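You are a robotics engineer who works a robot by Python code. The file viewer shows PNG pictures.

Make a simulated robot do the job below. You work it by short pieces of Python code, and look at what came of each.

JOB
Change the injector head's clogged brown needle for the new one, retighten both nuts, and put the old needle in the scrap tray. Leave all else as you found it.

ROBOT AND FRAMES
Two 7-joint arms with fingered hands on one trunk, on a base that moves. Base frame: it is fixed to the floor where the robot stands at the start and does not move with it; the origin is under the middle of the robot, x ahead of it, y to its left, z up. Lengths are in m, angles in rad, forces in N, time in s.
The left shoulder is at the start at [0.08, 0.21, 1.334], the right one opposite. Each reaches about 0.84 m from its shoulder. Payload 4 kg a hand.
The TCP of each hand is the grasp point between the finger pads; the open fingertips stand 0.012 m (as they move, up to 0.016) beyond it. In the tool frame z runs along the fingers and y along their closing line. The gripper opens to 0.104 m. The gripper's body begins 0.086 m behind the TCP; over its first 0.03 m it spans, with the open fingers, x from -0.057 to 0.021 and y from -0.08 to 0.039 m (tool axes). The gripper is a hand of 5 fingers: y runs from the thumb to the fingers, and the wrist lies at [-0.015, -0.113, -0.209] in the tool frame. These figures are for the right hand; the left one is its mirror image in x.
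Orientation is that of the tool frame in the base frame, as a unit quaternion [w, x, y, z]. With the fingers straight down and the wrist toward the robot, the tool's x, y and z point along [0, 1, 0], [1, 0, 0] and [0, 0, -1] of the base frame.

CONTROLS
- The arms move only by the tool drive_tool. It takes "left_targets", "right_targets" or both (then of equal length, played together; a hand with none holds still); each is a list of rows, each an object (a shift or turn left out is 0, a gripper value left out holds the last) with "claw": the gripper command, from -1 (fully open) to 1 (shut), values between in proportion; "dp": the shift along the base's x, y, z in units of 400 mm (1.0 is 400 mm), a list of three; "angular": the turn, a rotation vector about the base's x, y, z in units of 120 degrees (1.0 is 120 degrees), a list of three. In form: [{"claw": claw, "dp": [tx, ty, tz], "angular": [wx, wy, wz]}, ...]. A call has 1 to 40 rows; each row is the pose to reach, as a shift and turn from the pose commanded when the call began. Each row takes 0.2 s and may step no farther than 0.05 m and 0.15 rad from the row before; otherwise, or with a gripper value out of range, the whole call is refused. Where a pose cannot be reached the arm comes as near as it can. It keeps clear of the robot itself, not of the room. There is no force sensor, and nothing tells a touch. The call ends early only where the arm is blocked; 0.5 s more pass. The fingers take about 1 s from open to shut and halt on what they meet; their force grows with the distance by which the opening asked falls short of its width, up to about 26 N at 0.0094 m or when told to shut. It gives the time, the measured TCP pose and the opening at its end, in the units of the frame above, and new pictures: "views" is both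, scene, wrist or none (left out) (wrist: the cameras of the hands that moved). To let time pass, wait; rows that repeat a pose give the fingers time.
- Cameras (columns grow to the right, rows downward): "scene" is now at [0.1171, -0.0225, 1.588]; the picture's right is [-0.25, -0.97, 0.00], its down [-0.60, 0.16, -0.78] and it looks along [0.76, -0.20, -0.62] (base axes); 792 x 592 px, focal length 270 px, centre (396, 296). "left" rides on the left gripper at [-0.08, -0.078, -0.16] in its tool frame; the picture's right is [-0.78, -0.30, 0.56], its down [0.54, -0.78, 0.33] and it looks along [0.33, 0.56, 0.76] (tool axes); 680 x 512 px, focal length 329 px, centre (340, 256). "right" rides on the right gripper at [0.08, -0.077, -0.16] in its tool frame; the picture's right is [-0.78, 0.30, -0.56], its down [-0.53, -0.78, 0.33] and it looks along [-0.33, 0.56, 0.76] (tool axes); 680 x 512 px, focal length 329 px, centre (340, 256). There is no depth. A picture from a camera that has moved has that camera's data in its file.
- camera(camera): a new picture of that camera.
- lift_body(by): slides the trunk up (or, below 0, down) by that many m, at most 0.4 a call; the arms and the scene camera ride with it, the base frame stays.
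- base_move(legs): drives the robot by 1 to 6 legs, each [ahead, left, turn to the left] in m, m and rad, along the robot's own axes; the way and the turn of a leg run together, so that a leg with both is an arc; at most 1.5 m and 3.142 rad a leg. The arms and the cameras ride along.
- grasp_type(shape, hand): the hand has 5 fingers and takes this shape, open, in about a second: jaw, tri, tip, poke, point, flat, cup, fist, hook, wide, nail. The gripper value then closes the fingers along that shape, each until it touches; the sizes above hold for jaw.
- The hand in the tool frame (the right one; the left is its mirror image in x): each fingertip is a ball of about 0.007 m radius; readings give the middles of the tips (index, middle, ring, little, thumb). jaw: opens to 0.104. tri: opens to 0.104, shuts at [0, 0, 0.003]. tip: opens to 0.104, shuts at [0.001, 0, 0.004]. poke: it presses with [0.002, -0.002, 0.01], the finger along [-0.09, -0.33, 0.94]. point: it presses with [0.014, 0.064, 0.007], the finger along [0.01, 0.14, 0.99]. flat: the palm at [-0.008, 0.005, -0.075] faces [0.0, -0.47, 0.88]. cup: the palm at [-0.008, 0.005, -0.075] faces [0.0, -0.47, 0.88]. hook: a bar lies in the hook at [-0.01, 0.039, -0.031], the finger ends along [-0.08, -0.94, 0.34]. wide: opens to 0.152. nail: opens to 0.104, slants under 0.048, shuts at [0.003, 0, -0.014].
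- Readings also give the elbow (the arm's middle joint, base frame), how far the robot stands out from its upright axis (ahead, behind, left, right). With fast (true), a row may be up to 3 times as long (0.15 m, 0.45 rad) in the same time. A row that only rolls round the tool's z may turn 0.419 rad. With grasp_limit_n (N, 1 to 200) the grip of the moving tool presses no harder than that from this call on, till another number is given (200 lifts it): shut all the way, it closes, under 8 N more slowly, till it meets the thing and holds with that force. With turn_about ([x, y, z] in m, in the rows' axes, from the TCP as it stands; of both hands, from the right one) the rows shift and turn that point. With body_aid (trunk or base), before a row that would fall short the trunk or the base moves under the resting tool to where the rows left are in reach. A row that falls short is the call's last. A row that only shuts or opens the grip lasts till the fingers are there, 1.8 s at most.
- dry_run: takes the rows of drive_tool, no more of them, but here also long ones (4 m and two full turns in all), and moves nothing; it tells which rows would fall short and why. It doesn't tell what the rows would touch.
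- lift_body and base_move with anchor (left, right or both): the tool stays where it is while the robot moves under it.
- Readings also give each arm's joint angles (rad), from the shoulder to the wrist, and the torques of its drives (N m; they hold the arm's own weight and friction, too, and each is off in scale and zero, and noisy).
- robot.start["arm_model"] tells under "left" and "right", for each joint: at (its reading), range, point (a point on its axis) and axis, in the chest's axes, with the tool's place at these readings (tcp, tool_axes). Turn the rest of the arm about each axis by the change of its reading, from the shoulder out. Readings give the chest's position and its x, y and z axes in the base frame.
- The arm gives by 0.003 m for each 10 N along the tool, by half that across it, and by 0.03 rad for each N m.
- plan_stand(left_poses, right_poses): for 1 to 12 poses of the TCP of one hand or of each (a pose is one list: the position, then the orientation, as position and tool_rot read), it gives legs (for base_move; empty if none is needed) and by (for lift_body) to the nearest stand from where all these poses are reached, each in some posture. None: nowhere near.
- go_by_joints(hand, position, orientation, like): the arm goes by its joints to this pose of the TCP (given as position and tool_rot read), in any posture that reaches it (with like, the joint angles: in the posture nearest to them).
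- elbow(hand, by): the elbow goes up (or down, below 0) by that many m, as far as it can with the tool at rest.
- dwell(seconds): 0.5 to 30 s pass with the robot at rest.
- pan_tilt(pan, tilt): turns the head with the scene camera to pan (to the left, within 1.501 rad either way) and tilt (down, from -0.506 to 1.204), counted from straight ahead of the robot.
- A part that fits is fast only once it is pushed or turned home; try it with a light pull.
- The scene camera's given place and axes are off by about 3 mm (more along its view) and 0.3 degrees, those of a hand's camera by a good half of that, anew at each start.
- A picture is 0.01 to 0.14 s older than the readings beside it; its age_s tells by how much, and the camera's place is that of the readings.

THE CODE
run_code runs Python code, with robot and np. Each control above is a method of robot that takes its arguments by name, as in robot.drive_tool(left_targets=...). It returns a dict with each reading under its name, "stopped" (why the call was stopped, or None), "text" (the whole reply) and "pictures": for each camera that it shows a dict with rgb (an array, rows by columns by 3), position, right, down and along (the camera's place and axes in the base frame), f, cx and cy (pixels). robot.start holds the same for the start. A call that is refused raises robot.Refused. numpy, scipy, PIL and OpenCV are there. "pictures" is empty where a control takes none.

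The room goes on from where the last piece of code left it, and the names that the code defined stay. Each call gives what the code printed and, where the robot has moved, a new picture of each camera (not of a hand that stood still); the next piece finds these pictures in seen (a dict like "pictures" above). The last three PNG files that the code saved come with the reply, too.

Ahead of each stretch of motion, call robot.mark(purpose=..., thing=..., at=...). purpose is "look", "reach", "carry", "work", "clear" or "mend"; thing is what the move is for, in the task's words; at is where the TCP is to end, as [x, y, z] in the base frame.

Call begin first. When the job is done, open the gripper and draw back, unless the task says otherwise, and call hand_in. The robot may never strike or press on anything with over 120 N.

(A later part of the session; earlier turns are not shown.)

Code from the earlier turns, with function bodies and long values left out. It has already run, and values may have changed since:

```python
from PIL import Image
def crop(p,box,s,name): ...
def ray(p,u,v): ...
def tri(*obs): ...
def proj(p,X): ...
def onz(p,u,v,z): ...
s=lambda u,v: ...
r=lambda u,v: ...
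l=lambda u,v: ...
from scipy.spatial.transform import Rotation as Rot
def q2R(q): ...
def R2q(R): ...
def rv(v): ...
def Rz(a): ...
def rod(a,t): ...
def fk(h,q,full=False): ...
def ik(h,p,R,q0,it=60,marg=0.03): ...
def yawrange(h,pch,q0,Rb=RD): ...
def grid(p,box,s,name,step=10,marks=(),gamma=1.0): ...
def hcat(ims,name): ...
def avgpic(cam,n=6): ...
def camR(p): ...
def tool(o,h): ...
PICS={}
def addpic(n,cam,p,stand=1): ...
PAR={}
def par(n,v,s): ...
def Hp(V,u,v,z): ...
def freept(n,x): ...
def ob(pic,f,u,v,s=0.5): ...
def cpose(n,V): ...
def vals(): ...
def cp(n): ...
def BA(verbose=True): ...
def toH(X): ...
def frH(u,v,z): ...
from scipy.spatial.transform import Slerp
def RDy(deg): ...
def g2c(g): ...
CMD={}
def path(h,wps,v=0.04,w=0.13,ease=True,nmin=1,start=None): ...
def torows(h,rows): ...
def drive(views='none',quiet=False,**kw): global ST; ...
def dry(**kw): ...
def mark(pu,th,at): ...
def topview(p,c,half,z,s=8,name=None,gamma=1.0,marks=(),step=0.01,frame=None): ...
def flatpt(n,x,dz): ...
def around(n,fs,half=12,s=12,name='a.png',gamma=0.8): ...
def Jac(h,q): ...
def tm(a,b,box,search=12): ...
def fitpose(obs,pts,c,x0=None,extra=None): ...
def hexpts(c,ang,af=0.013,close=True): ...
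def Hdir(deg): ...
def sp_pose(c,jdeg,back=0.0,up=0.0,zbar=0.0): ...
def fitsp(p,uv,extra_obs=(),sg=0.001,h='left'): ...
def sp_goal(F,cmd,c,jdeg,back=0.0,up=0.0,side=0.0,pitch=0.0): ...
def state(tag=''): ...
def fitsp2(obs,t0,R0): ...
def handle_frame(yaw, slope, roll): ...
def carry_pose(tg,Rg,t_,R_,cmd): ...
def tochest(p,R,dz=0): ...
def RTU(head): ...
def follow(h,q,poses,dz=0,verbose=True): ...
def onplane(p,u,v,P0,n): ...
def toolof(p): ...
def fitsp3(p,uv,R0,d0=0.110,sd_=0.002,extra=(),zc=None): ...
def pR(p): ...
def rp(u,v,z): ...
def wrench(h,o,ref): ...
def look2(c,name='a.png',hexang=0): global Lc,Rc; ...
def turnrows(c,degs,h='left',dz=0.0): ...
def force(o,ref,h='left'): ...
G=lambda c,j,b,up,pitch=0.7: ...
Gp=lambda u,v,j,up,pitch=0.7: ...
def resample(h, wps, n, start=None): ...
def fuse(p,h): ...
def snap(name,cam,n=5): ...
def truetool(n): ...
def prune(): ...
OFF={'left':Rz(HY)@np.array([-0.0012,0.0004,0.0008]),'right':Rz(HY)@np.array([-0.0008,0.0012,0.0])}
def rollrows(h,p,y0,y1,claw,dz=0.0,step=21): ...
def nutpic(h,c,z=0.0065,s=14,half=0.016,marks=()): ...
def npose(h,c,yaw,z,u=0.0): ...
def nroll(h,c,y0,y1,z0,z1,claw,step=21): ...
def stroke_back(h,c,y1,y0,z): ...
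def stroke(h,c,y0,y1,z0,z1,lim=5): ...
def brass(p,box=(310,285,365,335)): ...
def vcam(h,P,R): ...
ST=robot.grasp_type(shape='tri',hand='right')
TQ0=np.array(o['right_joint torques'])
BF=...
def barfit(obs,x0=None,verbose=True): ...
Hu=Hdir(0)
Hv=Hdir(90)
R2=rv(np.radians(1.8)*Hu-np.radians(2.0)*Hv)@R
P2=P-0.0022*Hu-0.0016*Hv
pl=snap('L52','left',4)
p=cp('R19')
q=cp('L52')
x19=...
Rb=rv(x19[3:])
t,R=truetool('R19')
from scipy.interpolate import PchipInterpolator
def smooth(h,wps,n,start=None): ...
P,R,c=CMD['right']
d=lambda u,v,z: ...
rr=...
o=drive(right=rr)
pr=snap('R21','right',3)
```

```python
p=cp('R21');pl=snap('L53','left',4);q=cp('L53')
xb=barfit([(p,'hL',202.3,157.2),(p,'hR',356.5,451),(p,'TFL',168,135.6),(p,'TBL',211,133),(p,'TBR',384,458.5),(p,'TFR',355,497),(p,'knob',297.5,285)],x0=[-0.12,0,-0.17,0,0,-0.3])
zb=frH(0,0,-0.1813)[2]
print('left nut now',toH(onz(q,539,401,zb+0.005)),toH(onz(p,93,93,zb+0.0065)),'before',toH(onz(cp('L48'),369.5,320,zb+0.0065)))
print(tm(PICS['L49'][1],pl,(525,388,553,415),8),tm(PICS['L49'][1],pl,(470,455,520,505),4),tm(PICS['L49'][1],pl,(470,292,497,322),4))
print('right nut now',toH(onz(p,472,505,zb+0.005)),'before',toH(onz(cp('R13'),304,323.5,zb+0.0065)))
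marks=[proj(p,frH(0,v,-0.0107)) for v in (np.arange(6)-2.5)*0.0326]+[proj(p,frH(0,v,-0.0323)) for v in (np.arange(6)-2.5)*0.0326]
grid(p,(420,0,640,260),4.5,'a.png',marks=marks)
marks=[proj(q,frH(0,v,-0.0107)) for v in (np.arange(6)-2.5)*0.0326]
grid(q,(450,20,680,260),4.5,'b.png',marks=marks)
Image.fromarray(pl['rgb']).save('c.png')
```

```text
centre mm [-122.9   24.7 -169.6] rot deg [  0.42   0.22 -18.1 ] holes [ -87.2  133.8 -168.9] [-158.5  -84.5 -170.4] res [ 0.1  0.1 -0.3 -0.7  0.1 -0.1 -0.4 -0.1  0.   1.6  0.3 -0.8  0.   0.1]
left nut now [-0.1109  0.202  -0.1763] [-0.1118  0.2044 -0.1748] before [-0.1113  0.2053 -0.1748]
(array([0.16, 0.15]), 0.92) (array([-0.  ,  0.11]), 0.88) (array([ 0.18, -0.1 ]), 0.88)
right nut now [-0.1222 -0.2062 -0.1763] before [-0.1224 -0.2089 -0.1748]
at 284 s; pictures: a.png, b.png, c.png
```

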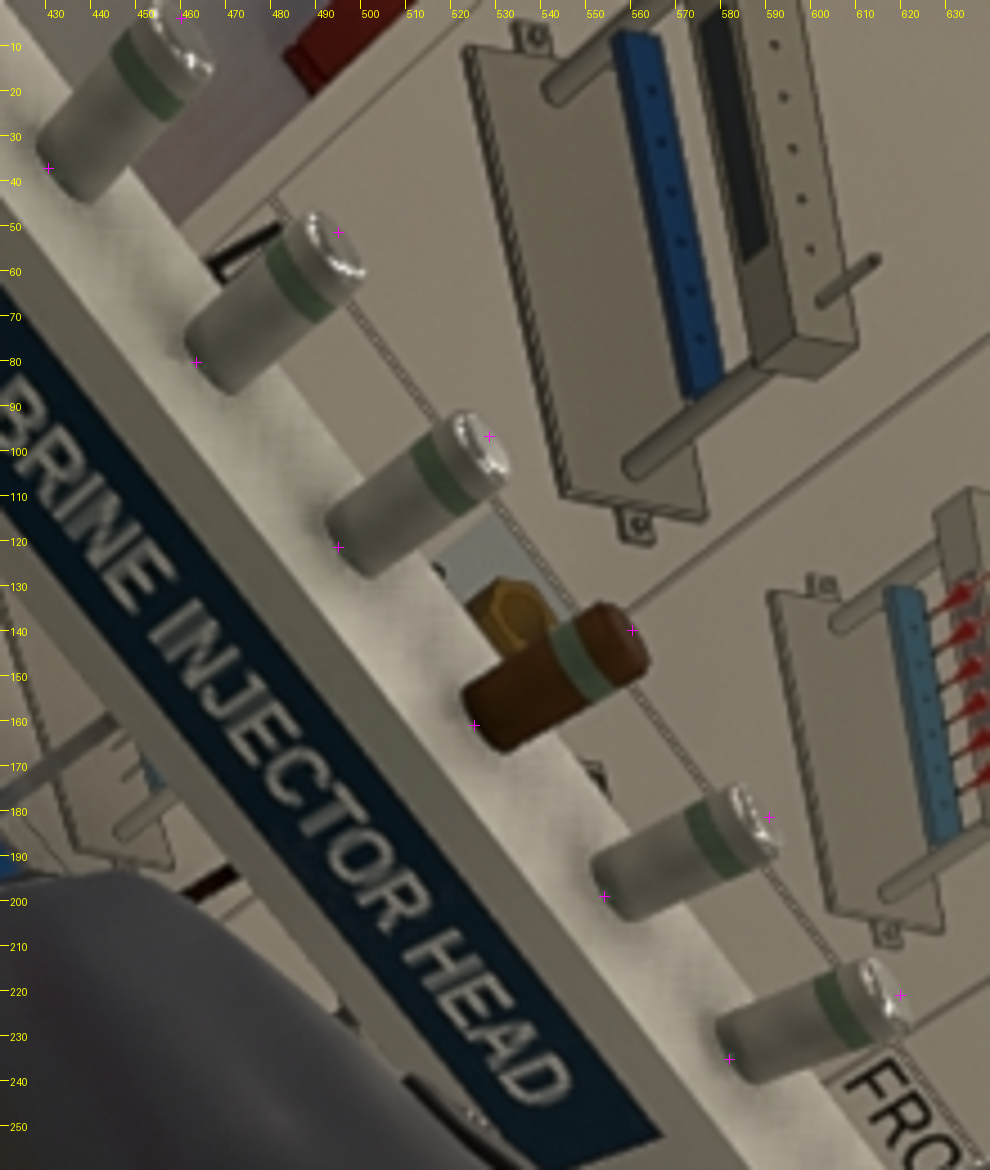

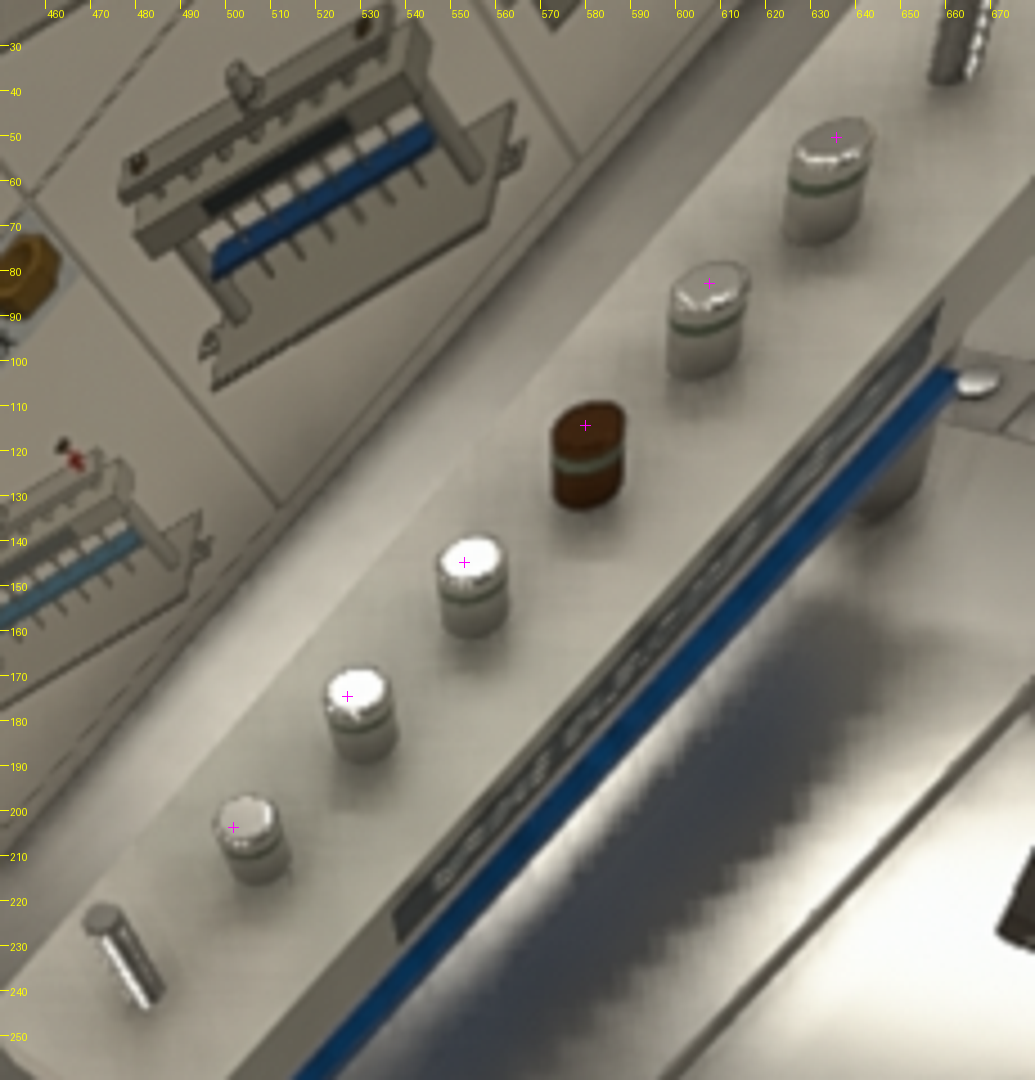

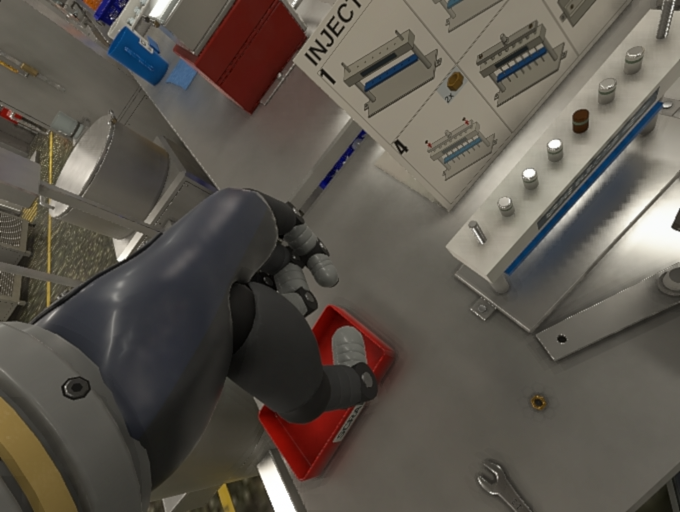

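```python
p=cp('R21');q=cp('L53')
for a,b in [((460.5,8.5),(504.3,201.3)),((494.2,53.8),(529.2,173)),((526.7,98.7),(554.8,143.8)),((558,141.5),(580.8,114.8)),((587,182.5),(608,83.3)),((616,221),(635.5,51.5))]:
    X,e=tri((p,*a),(q,*b));print(toH(X),e)
X=frH(0,-0.016,-0.012);print('hub dia',19.5/329.2*np.linalg.norm(X-p['position'])*((X-p['position'])@p['along']/np.linalg.norm(X-p['position']))**1.3)
NEW=np.array(PAR['p_newtop'][0]);print(toH(NEW))
qr=np.array(ST['right_joint angles'])
for yaw in (-20,0,20):
    print('yaw',yaw);follow('right',qr,[(frH(-0.08,-0.27,0),RDy(yaw)),(NEW+[0,0,-0.005],RDy(yaw)),(NEW+[0,0,0.17],RDy(yaw)),(frH(0,-0.016,0.14),RDy(yaw+10)),(frH(0,-0.016,-0.016),RDy(yaw+10))])
Image.fromarray(PICS['R13'][1]['rgb']).crop((420,60,680,260)).resize((1040,800),Image.BICUBIC).save('a.png')
```

```text
[-0.      0.0791 -0.0115] [0.0008, 0.0008]
[-0.0002  0.0475 -0.0112] [0.001, 0.001]
[-0.      0.0154 -0.0115] [0.0009, 0.0009]
[-0.0002 -0.0165 -0.0119] [0.0004, 0.0004]
[ 0.0003 -0.0491 -0.0123] [0.0007, 0.0007]
[ 0.0004 -0.0812 -0.0122] [0.0006, 0.0006]
hub dia 0.011032200574935286
[ 0.0791 -0.3292 -0.0282]
yaw -20
[-0.08 -0.27  0.  ] [ 1.32  0.96 -1.73  1.87  0.41 -1.24  1.  ] 0.0001 elbow [ 0.12 -0.45 -0.17]
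[ 0.079 -0.329 -0.033] [ 0.86  1.08 -1.47  1.09  0.65 -0.92  0.76] 0.0 elbow [ 0.23 -0.42 -0.14]
[ 0.079 -0.329  0.142] [ 0.88  1.37 -1.3   1.27  0.89 -1.26  0.7 ] 0.0001 elbow [ 0.25 -0.45 -0.06]
[-0.    -0.016  0.14 ] [ 0.32  1.37 -1.38  1.57  0.74 -1.6   1.3 ] 0.0001 elbow [ 0.35 -0.32 -0.06]
[-0.    -0.016 -0.016] [ 0.34  1.1  -1.63  1.43  0.47 -1.31  1.42] 0.0 elbow [ 0.32 -0.32 -0.13]
yaw 0
[-0.08 -0.27  0.  ] [ 1.35  1.21 -1.87  1.84  0.71 -0.88  0.75] 0.0 elbow [ 0.12 -0.49 -0.1 ]
[ 0.079 -0.329 -0.033] [ 0.9   1.25 -1.74  1.03  1.18 -0.64  0.29] 0.0001 elbow [ 0.24 -0.45 -0.09]
[ 0.079 -0.329  0.142] [ 0.96  1.56 -1.57  1.22  1.38 -0.95  0.3 ] 0.0001 elbow [ 0.23 -0.47 -0.  ]
[-0.    -0.016  0.14 ] [ 0.45  1.64 -1.65  1.61  1.06 -1.15  1.11] 0.0 elbow [ 0.34 -0.36  0.02]
[-0.    -0.016 -0.016] [ 0.41  1.34 -1.91  1.47  0.71 -0.93  1.28] 0.0 elbow [ 0.34 -0.34 -0.06]
yaw 20
[-0.08 -0.27  0.  ] [ 1.26  1.54 -2.1   1.74  1.2  -0.43  0.35] 0.0 elbow [ 0.15 -0.5   0.  ]
[ 0.079 -0.329 -0.033] [ 0.86  1.34 -1.88  0.88  1.91 -0.59 -0.53] 0.0 elbow [ 0.25 -0.44 -0.06]
[ 0.079 -0.329  0.142] [ 0.93  1.7  -1.79  1.07  2.   -0.82 -0.34] 0.0001 elbow [ 0.24 -0.46  0.04]
[-0.    -0.016  0.14 ] [ 0.43  2.   -2.06  1.58  1.6  -0.56  0.71] 0.0 elbow [ 0.31 -0.34  0.14]
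[-0.    -0.016 -0.016] [ 0.3   1.66 -2.31  1.44  0.98 -0.38  1.18] 0.0 elbow [ 0.36 -0.31  0.04]
at 284 s; pictures: a.png
```

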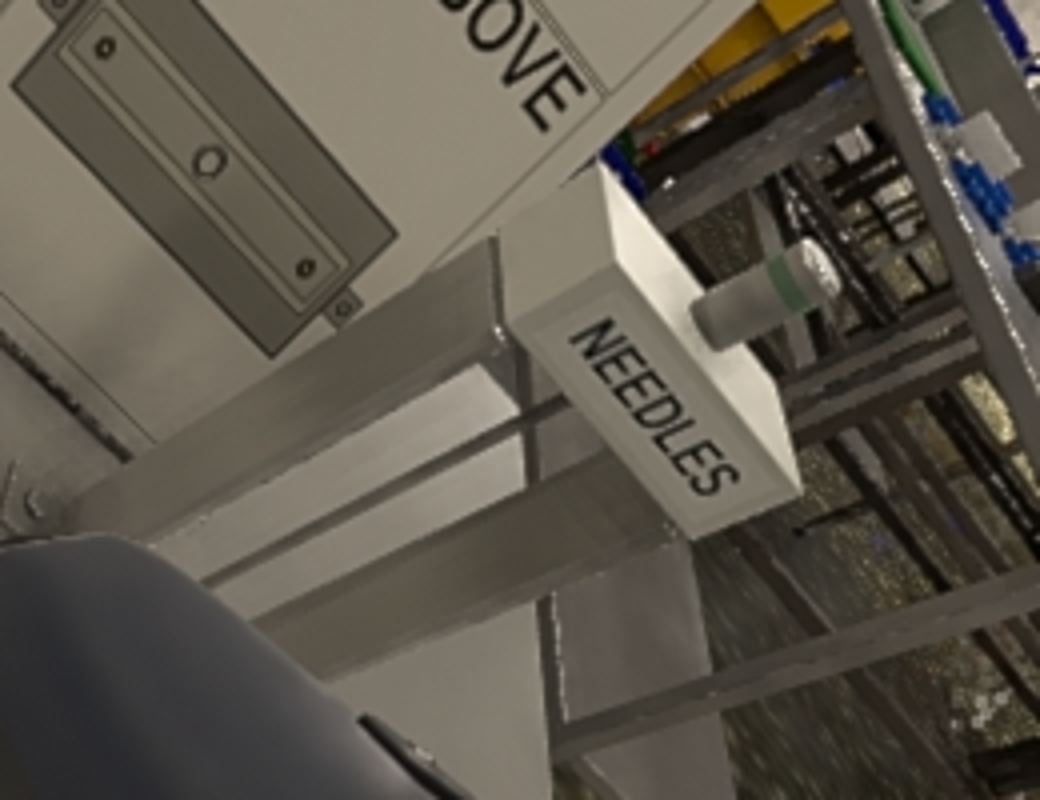

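```python
mark('reach','brown needle',frH(0,-0.0163,-0.017))
ST=robot.grasp_type(shape='tip',hand='left');CMD['left'][2]=-1.0
VB=-0.0163
rl=smooth('left',[(frH(-0.012,0.08,0.075),RDy(-20),g2c(0.05)),(frH(0,VB,0.018)-OFF['left'],RDy(-20),g2c(0.03))],14)
rr=smooth('right',[(frH(-0.125,-0.06,-0.10),RDy(13),g2c(0.01)),(frH(-0.085,-0.23,-0.01),RDy(3),g2c(0.05)),(frH(0.02,-0.31,0.02),RDy(-3),g2c(0.085)),(NEW+[0,0,0.032]-OFF['right'],RDy(-5),g2c(0.1))],14)
dry(left=rl,right=rr)
o=drive(left=rl,right=rr)
print(o['left_fingertips'],o['right_fingertips'])
pl=snap('L54','left',4);pr=snap('R22','right',4)
q=cp('L54');p=cp('R22')
grid(q,(280,260,400,380),7,'a.png',marks=[proj(q,frH(0,VB,-0.0115))]);grid(p,(260,270,380,390),7,'b.png',marks=[proj(p,NEW)]);
```

```text
every row is in reach
left fingertips at the last pose, as now bent (base frame): [[1.005, -0.004, 0.996], [0.947, 0.007, 1.046], [0.944, 0.024, 1.055], [0.944, 0.035, 1.061], [0.89, 0.002, 0.998]]
right fingertips at the last pose, as now bent (base frame): [[1.114, -0.268, 0.983], [1.113, -0.287, 0.988], [1.119, -0.301, 1.051], [1.119, -0.313, 1.055], [1.129, -0.273, 0.991]]
left t 289.2 H [-0.002  -0.0165  0.0178] err mm [-2.9  1.2  0.7] rot mrad [-4.  3. -3.] gap 0.0302 q [-0.89  0.65  0.6   1.4  -0.32 -1.29 -0.09]
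right t 289.2 H [ 0.0794 -0.3285  0.0035] err mm [-1.   2.  -0.1] rot mrad [ 3. -5.  3.] gap 0.0973 q [ 0.93  1.25 -1.62  1.14  1.03 -0.79  0.45]
[[-0.0003, 0.0221, 0.0037], [0.0088, -0.004, -0.0474], [0.0248, -0.0069, -0.0561], [0.0367, -0.0079, -0.0621], [-0.0004, -0.0228, 0.0026]] [[0.0091, 0.0536, 0.0041], [-0.0089, 0.0572, 0.0038], [-0.0249, -0.007, -0.055], [-0.0354, -0.0079, -0.0619], [-0.0001, -0.0574, 0.0026]]
at 289 s; pictures: scene, right, left, a.png, b.png
```

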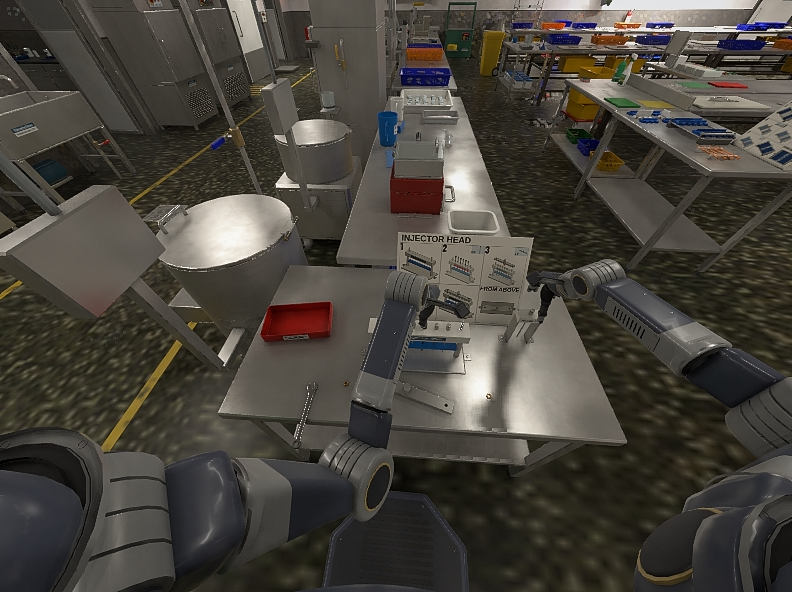

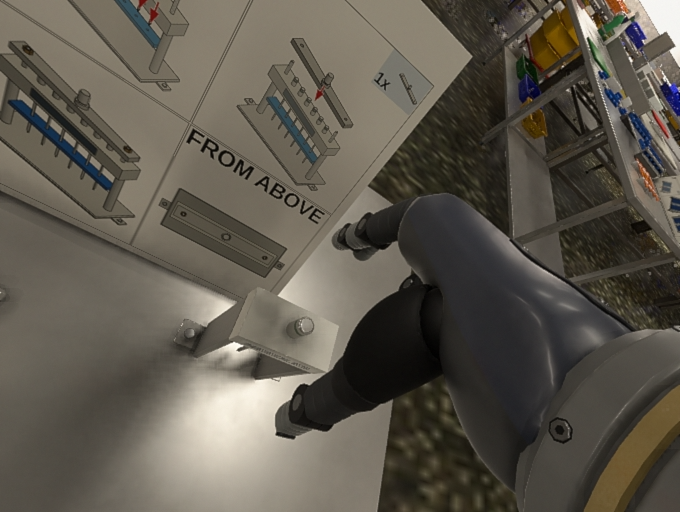

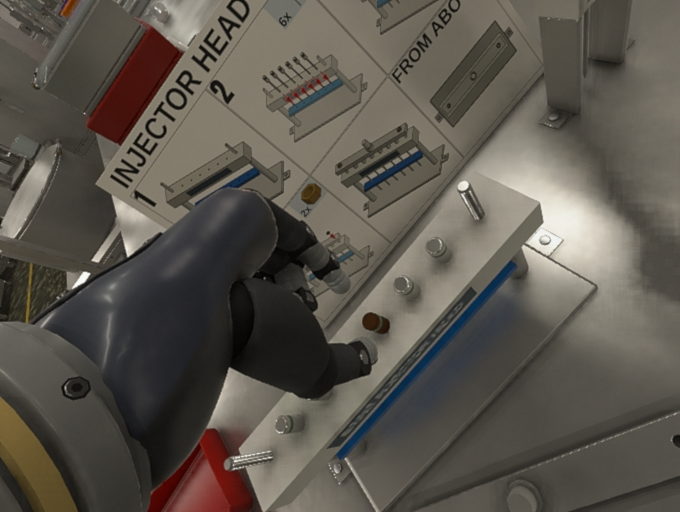

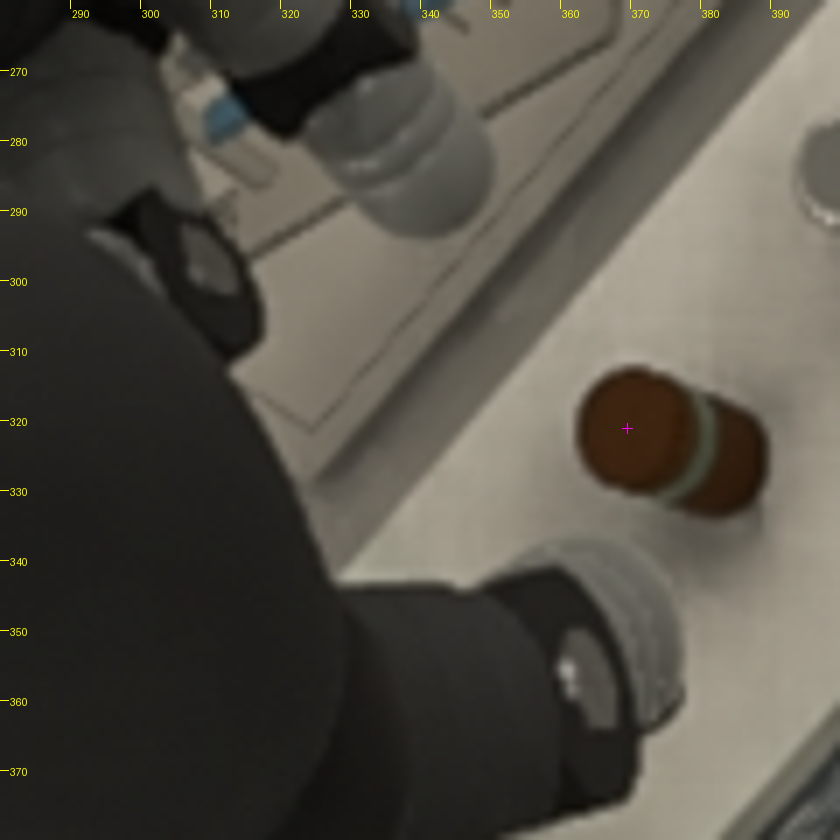

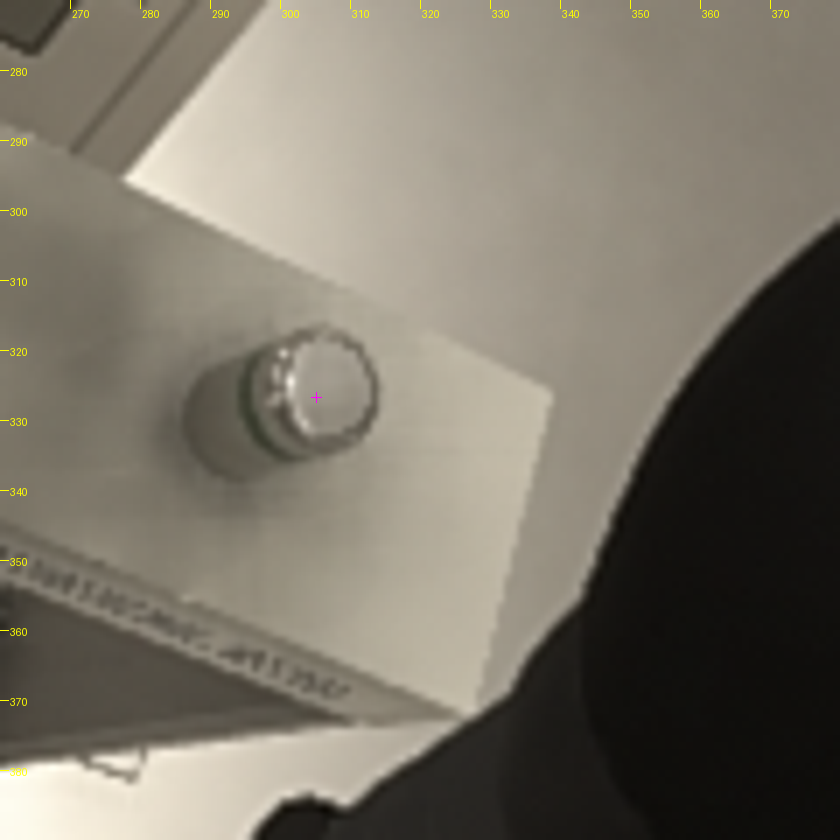

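```python
t,Rt=truetool('L54');X=onz(q,369.6,321.2,frH(0,0,-0.0115)[2]);xt=Rt.T@(X-t);print(toH(X),xt,toH(t))
P,R,c=CMD['left'];Pb=P+R@np.array([xt[0]+0.0004,xt[1]+0.0002,0]);Pb[2]+=0.0033-(xt[2]+0.0092)
print(toH(Pb))
o=drive(left=path('left',[(Pb,R,g2c(0.022))],v=0.02))
TQL=np.array(o['left_joint torques']);print(o['left_fingertips'][0],o['left_fingertips'][4])
pl=snap('L55','left',3)
grid(pl,(290,260,400,370),8,'a.png');
t,Rt=truetool('L55');print(toH(t))
```

```text
[ 0.     -0.0163 -0.0115] [0.0008 0.0016 0.029 ] [-0.0016 -0.0164  0.0175]
[ 0.003  -0.0171 -0.0178]
left t 290.3 H [ 0.0006 -0.0169 -0.0159] err mm [-2.4  0.3  1.9] rot mrad [-3.  5. -3.] gap 0.0239 q [-0.88  0.61  0.61  1.33 -0.3  -1.19 -0.07]
[-0.0011, 0.0163, 0.003] [-0.0015, -0.015, 0.0013]
[ 0.0005 -0.0165 -0.0165]
at 290 s; pictures: scene, left, a.png
```

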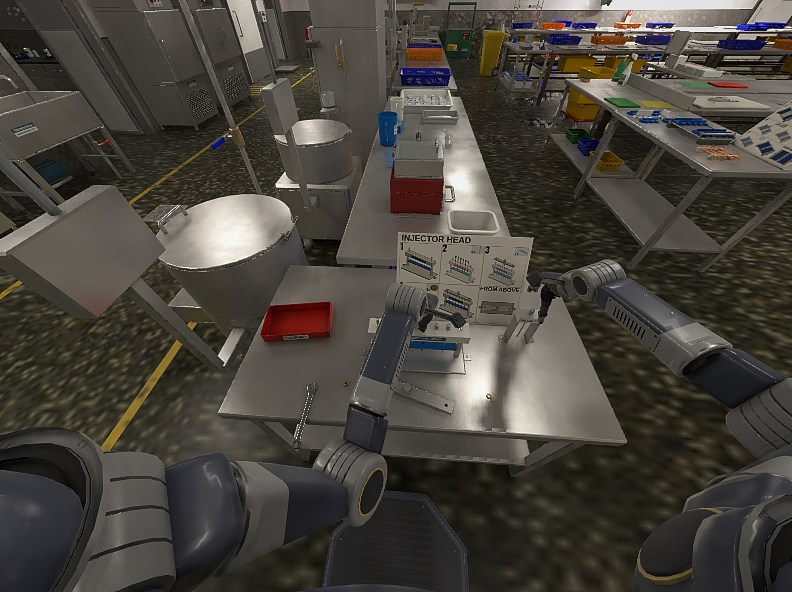

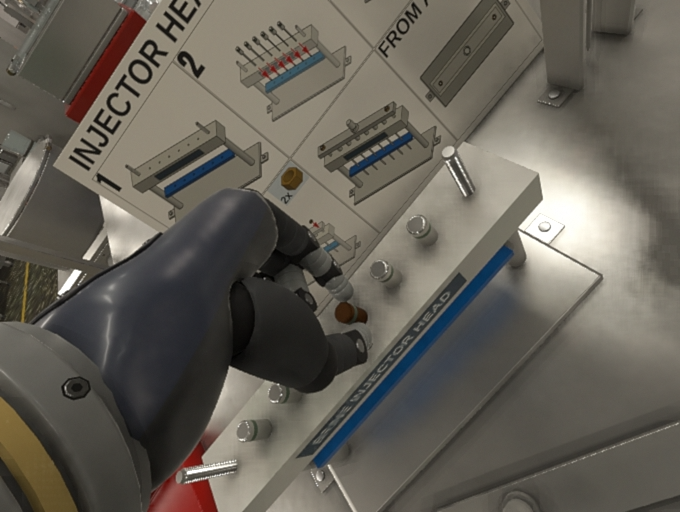

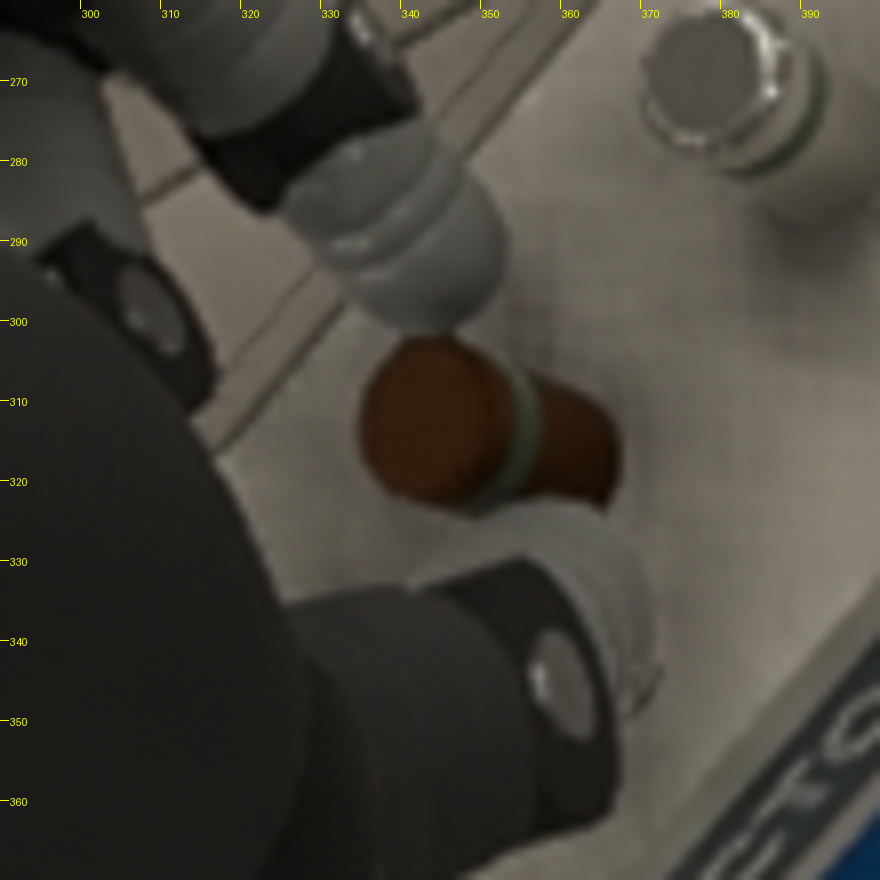

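```python
P,R,c=CMD['left'];Pb=P+[0,0,-0.0015]
o=drive(left=[(Pb,R,c),(Pb,R,1.0)],grasp_limit_n=7)
print(o['left_fingertips'][0],o['left_fingertips'][4],force(o,TQL))
pl0=snap('L56','left',3)
mark('carry','brown needle',frH(0.10,0.34,-0.165))
o=drive(left=[(Pb+[0,0,z],R,1.0) for z in (0.002,0.006,0.012,0.02)])
print(o['left_fingertips'][0],o['left_fingertips'][4],force(o,TQL))
pl=snap('L57','left',3)
hcat([grid(pl0,(300,270,400,370),6.5,None),grid(pl,(300,270,400,370),6.5,None)],'a.png');
```

```text
left t 291.8 H [ 0.0028 -0.016  -0.019 ] err mm [-0.2  1.2  0.3] rot mrad [-4.  3. -3.] gap 0.0074 q [-0.88  0.61  0.61  1.32 -0.3  -1.18 -0.07]
[-0.001, 0.0093, 0.0039] [-0.0002, -0.013, 0.0025] [-0.7 -0.   0.7]
left t 293.0 H [ 0.0026 -0.0165  0.0021] err mm [-0.4  0.6  1.4] rot mrad [-4.  3. -3.] gap 0.0066 q [-0.87  0.64  0.6   1.35 -0.3  -1.24 -0.08]
[-0.001, 0.0093, 0.0039] [-0.0002, -0.013, 0.0025] [-1.3  0.5  2.1]
at 293 s; pictures: scene, left, a.png
```

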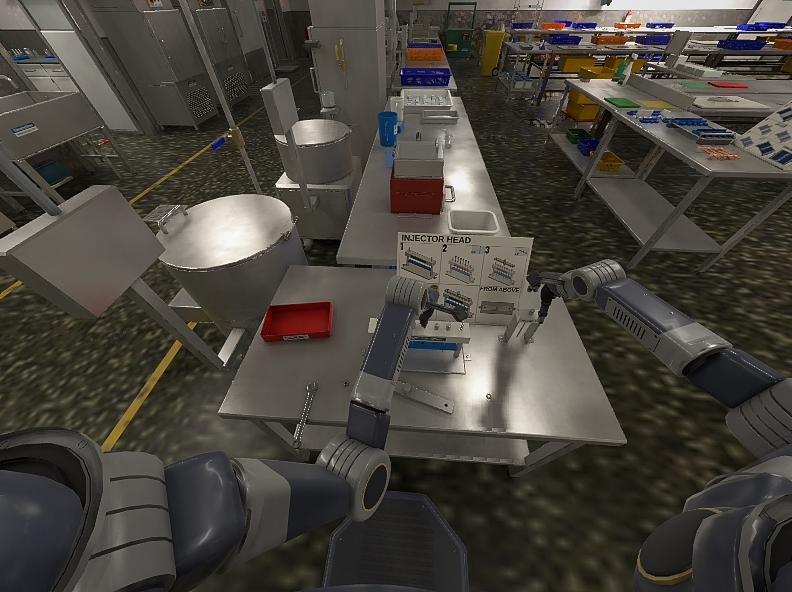

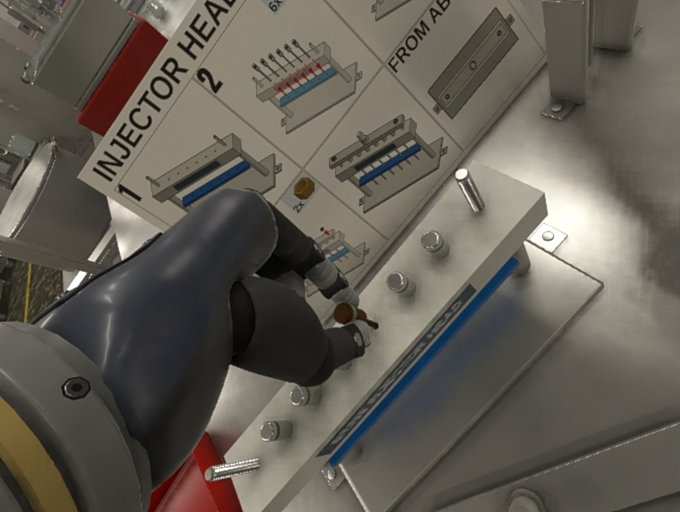

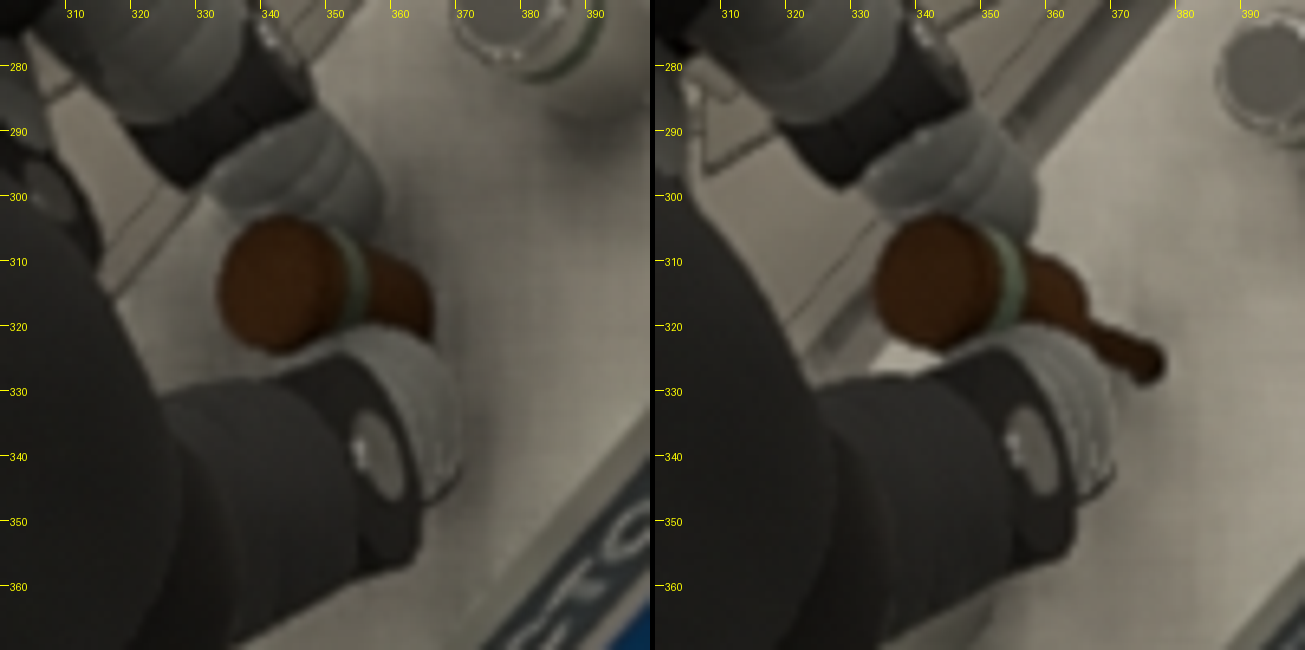

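```python
P,R,c=CMD['left'];P1=P-0.0007*Hu+[0,0,0.012];P2=P1+[0,0,0.135]
rl=smooth('left',[(P1,R,1.0),(P2,R,1.0)],10)
dry(left=rl)
o=drive(left=rl)
print(o['left_fingertips'][0],o['left_fingertips'][4],force(o,TQL))
pl=snap('L58','left',5);q=cp('L58')
grid(pl,(320,285,470,385),8,'a.png',marks=[proj(q,frH(0,VB,-0.0323))],gamma=0.8);
```

```text
every row is in reach
left fingertips at the last pose, as now bent (base frame): [[0.96, -0.002, 1.126], [0.95, 0.008, 1.189], [0.948, 0.025, 1.196], [0.947, 0.037, 1.201], [0.938, 0.0, 1.127]]
left t 295.4 H [ 0.003  -0.0168  0.1485] err mm [0.8 0.4 0.8] rot mrad [-3.  5. -3.] gap 0.0067 q [-0.84  0.93  0.54  1.46 -0.43 -1.6  -0.16]
[-0.001, 0.0093, 0.0039] [-0.0006, -0.0125, 0.0026] [-0.2 -0.3  1.5]
at 295 s; pictures: scene, left, a.png
```

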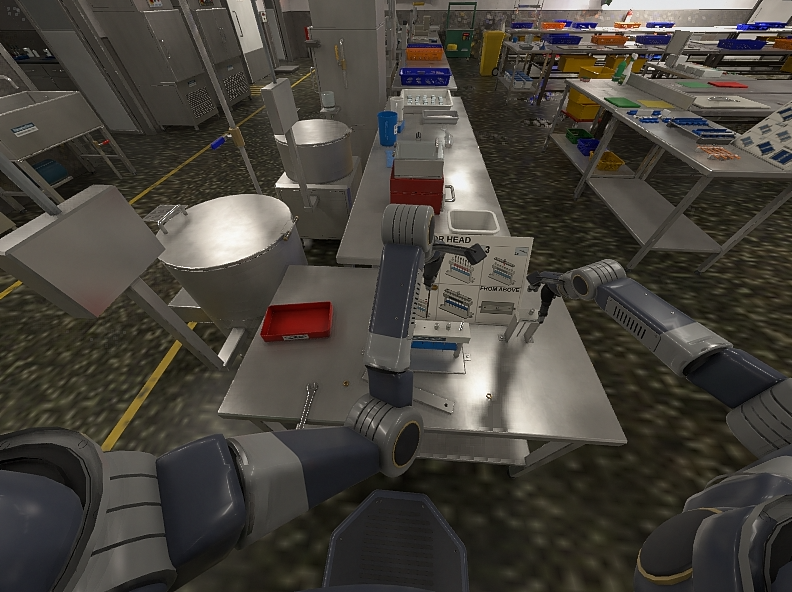

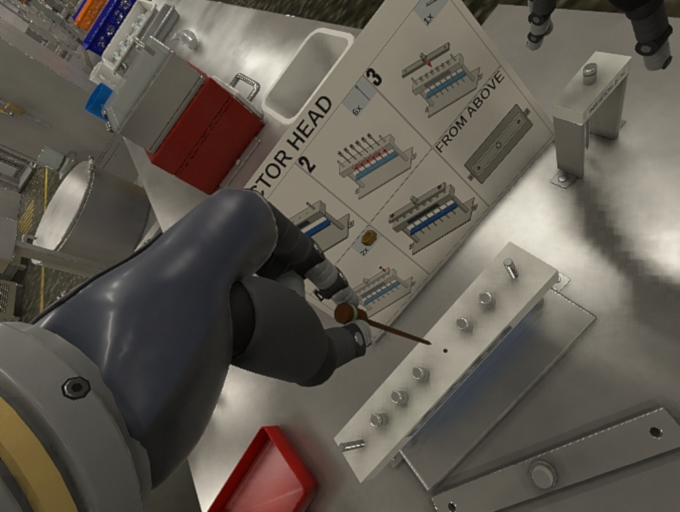

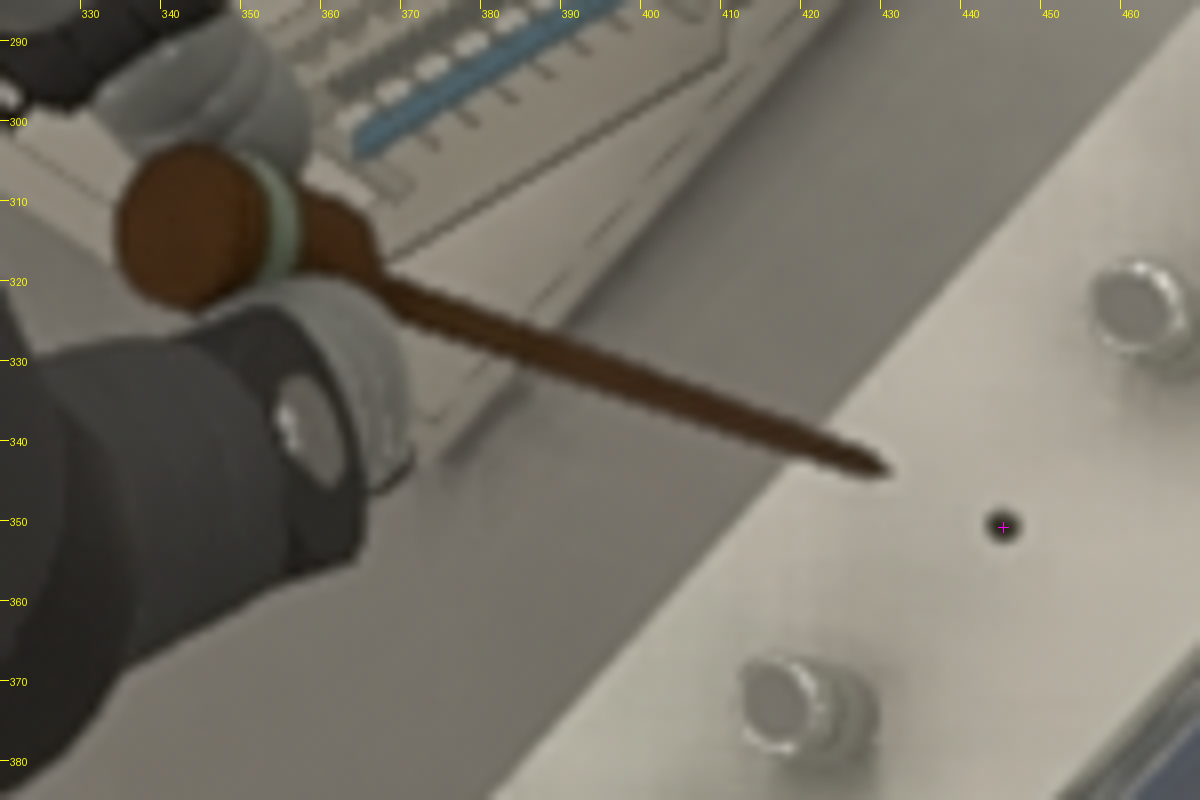

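```python
TC=[(0.058,0.291),(0.023,0.502),(0.138,0.523),(0.177,0.311),(0.058,0.291)]
ims=[]
for n in ('R14','L53'):
    ims.append(topview(cp(n),(0.10,0.41),(0.11,0.14),-0.1813+0.035,s=2.6,marks=[TC],step=0.02))
hcat(ims,'a.png')
ya=9.6;A=Hdir(90+ya);Y=Hdir(ya);C=frH(0.099,0.407,-0.1813+0.002)
PIN=np.array([-0.0008,-0.0016,0.0033]);LN=0.134
def laypose(phi,tilt,up=0.0):
    T=C+0.074*A+[0,0,0.001];ph=np.radians(phi)
    X=T-LN*np.sin(ph)*A+[0,0,LN*np.cos(ph)+up];R=rv(np.radians(tilt)*Y)@RDy(ya)
    return X-R@PIN,R
for ph,ti in [(35,35),(60,32),(87,25)]:
    P_,R_=laypose(ph,ti);print(toH(P_),'cam',toH(vcam('left',P_,R_)['position']),'wrist',toH(P_+R_@[0.015,-0.113,-0.209]))
rl=smooth('left',[(frH(0.006,0.02,0.165),RDy(-18),1.0),(frH(0.025,0.16,0.16),rv(np.radians(6)*Y)@RDy(-8),1.0),(frH(0.075,0.33,0.07),rv(np.radians(24)*Y)@RDy(4),1.0),(*laypose(35,35,0.012),1.0)],17)
rl2=[(*laypose(ph,ti),1.0) for ph,ti in [(35,35),(42,35),(50,34),(60,32),(70,30),(79,28),(87,26)]]
dry(left=rl+rl2)
```

```text
[ 0.1013  0.4032 -0.0654] cam [0.0502 0.2368 0.0203] wrist [0.0079 0.2782 0.1144]
[ 0.1078  0.3648 -0.1081] cam [ 0.0559  0.203  -0.0144] wrist [0.0129 0.2492 0.0771]
[ 0.1107  0.3476 -0.168 ] cam [ 0.0567  0.1982 -0.0566] wrist [0.0119 0.255  0.0278]
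every row is in reach
left fingertips at the last pose, as now bent (base frame): [[0.955, 0.385, 0.81], [0.954, 0.363, 0.871], [0.947, 0.373, 0.885], [0.941, 0.38, 0.894], [0.936, 0.375, 0.811]]
at 295 s; pictures: scene, a.png
```

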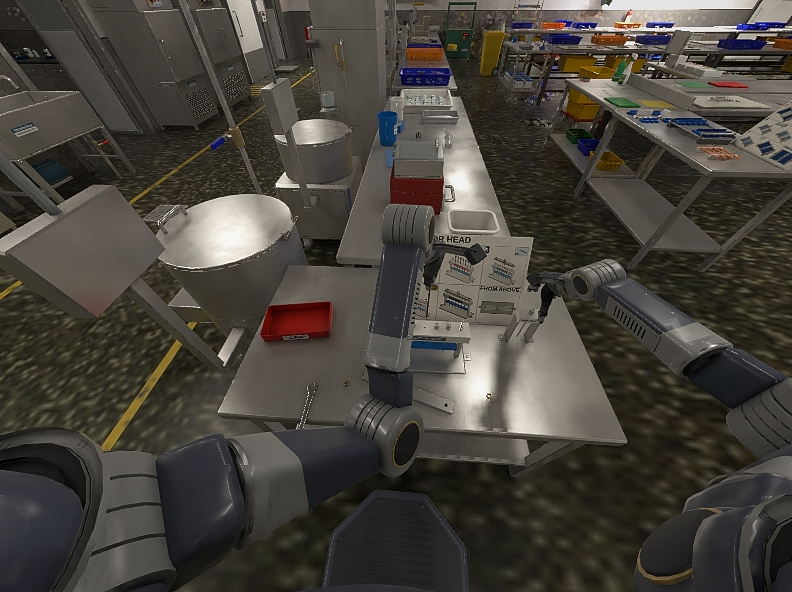

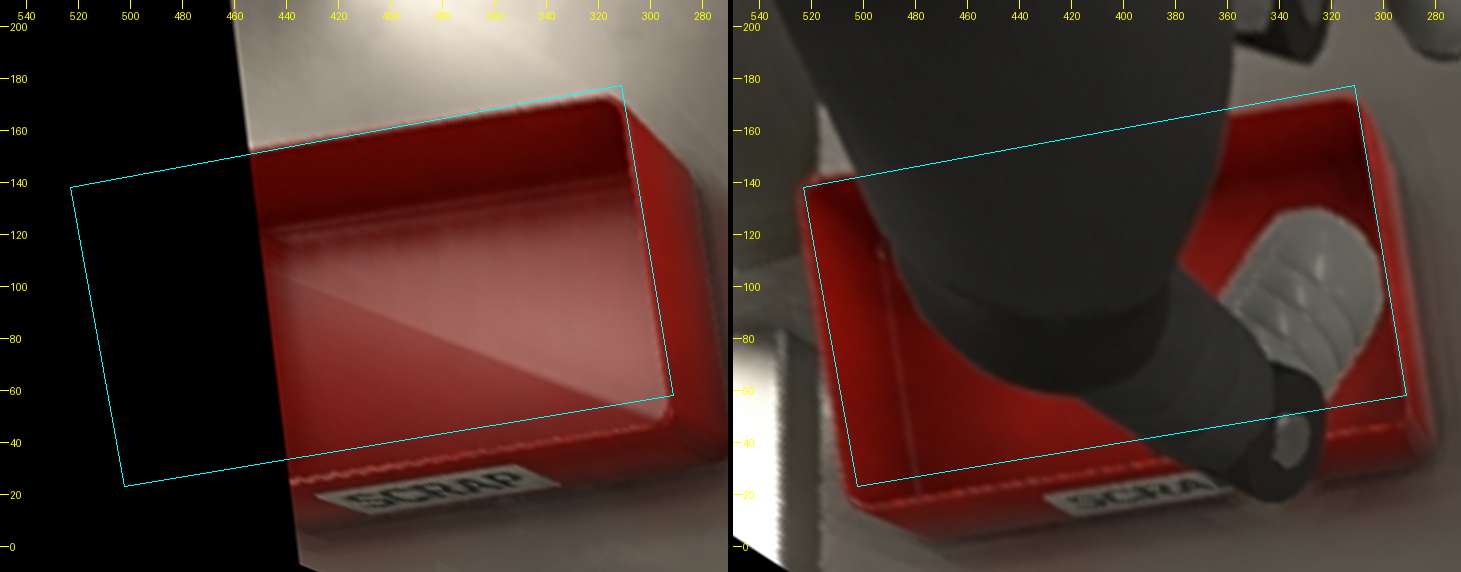

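```python
ya=8.8;A=Hdir(90+ya);Y=Hdir(ya);C=frH(0.095,0.407,-0.1813+0.002)
rl=smooth('left',[(frH(0.006,0.02,0.165),RDy(-18),1.0),(frH(0.025,0.16,0.16),rv(np.radians(6)*Y)@RDy(-8),1.0),(frH(0.072,0.33,0.07),rv(np.radians(24)*Y)@RDy(4),1.0),(*laypose(35,35,0.014),1.0)],19)
o=drive(left=rl)
print(o['left_fingertips'][0],o['left_fingertips'][4])
pl=snap('L59','left',4);q=cp('L59');t,Rt=truetool('L59')
grid(pl,(300,250,520,420),5,'a.png',marks=[proj(q,t+Rt@(PIN+[0,0,LN])),proj(q,C+0.074*A)],gamma=0.7);
```

```text
left t 300.2 H [ 0.0962  0.4041 -0.0508] err mm [-1.   0.9  0.5] rot mrad [-3.  1.  0.] gap 0.0049 q [-0.16  0.7   0.52  0.93 -0.87 -0.87 -0.1 ]
[-0.0014, 0.0092, 0.0053] [0.0012, -0.0116, 0.0023]
at 300 s; pictures: scene, left, a.png
```

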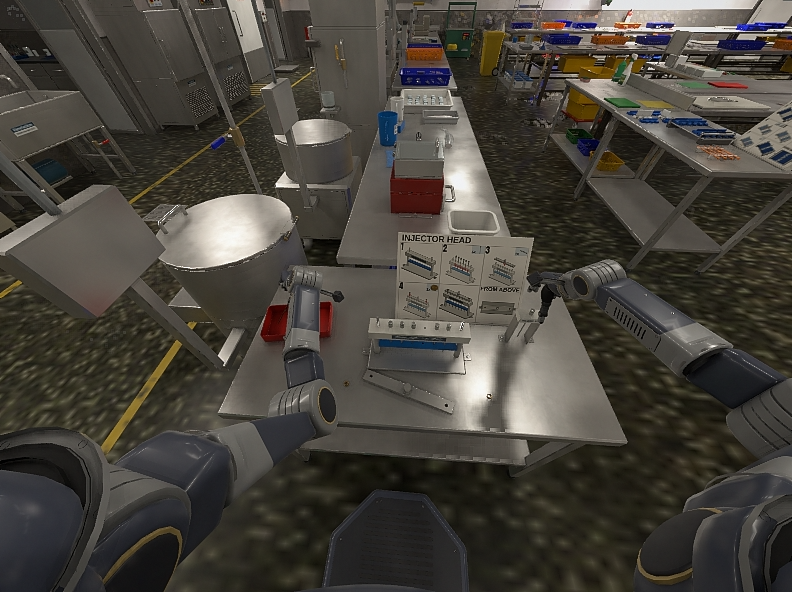

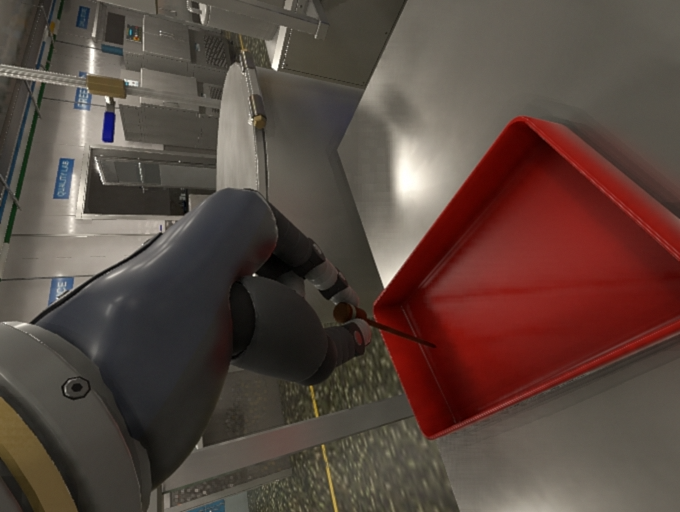

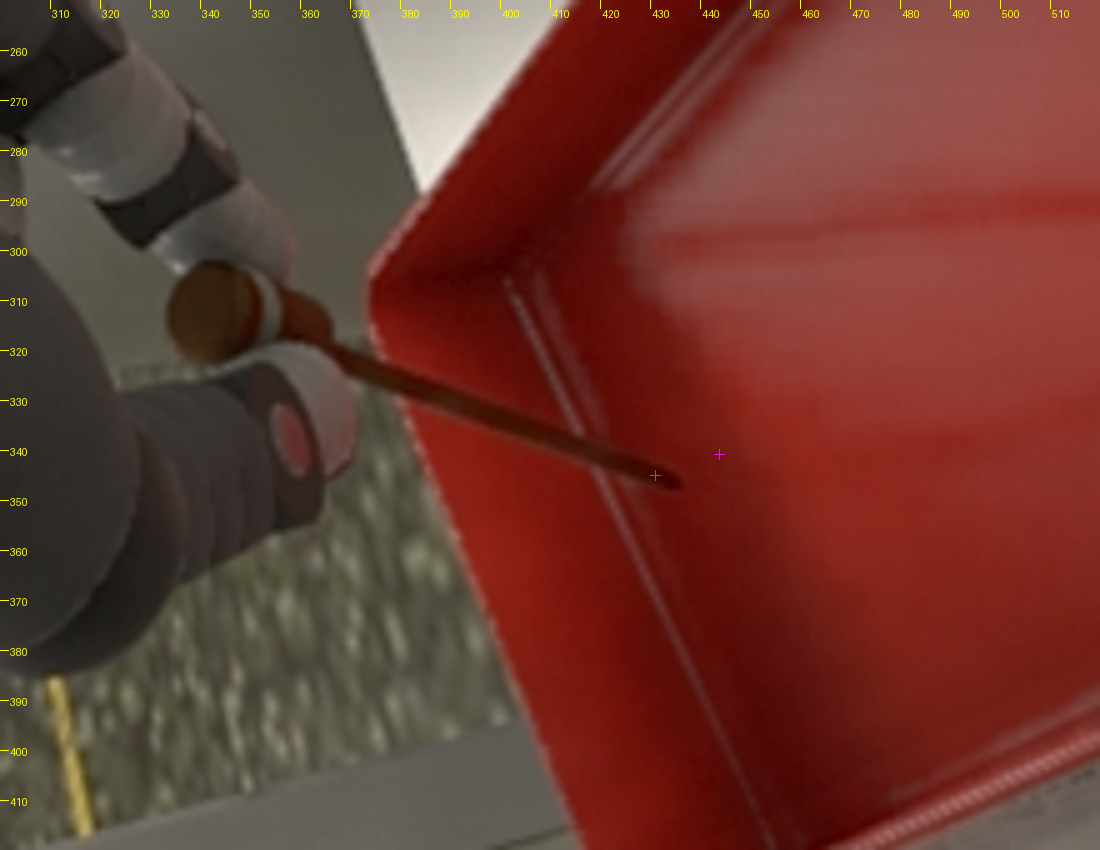

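```python
rl=[(*laypose(35,35,0.007),1.0),(*laypose(36,35,0.0),1.0)]+[(*laypose(ph,ti),1.0) for ph,ti in [(41,35),(48,34),(56,32),(64,30),(72,27),(79,25),(84,23),(86,22)]]
o=drive(left=rl)
print(o['left_fingertips'][0],o['left_fingertips'][4],o['left_joint torques'])
pl=snap('L60','left',4);q=cp('L60');t,Rt=truetool('L60')
grid(pl,(200,200,480,440),4,'a.png',marks=[proj(q,C+0.074*A)],gamma=0.7);
```

```text
left t 302.5 H [ 0.1045  0.3488 -0.1649] err mm [-1.4  1.   0.7] rot mrad [-3. -3.  4.] gap 0.0048 q [-0.1   0.73  0.52  0.55 -0.88 -0.61  0.2 ]
[-0.0022, 0.0055, 0.0042] [0.0, -0.0096, 0.002] [-0.66, 13.08, -0.97, 6.12, -0.3, 0.68, 0.01]
at 302 s; pictures: scene, left, a.png
```

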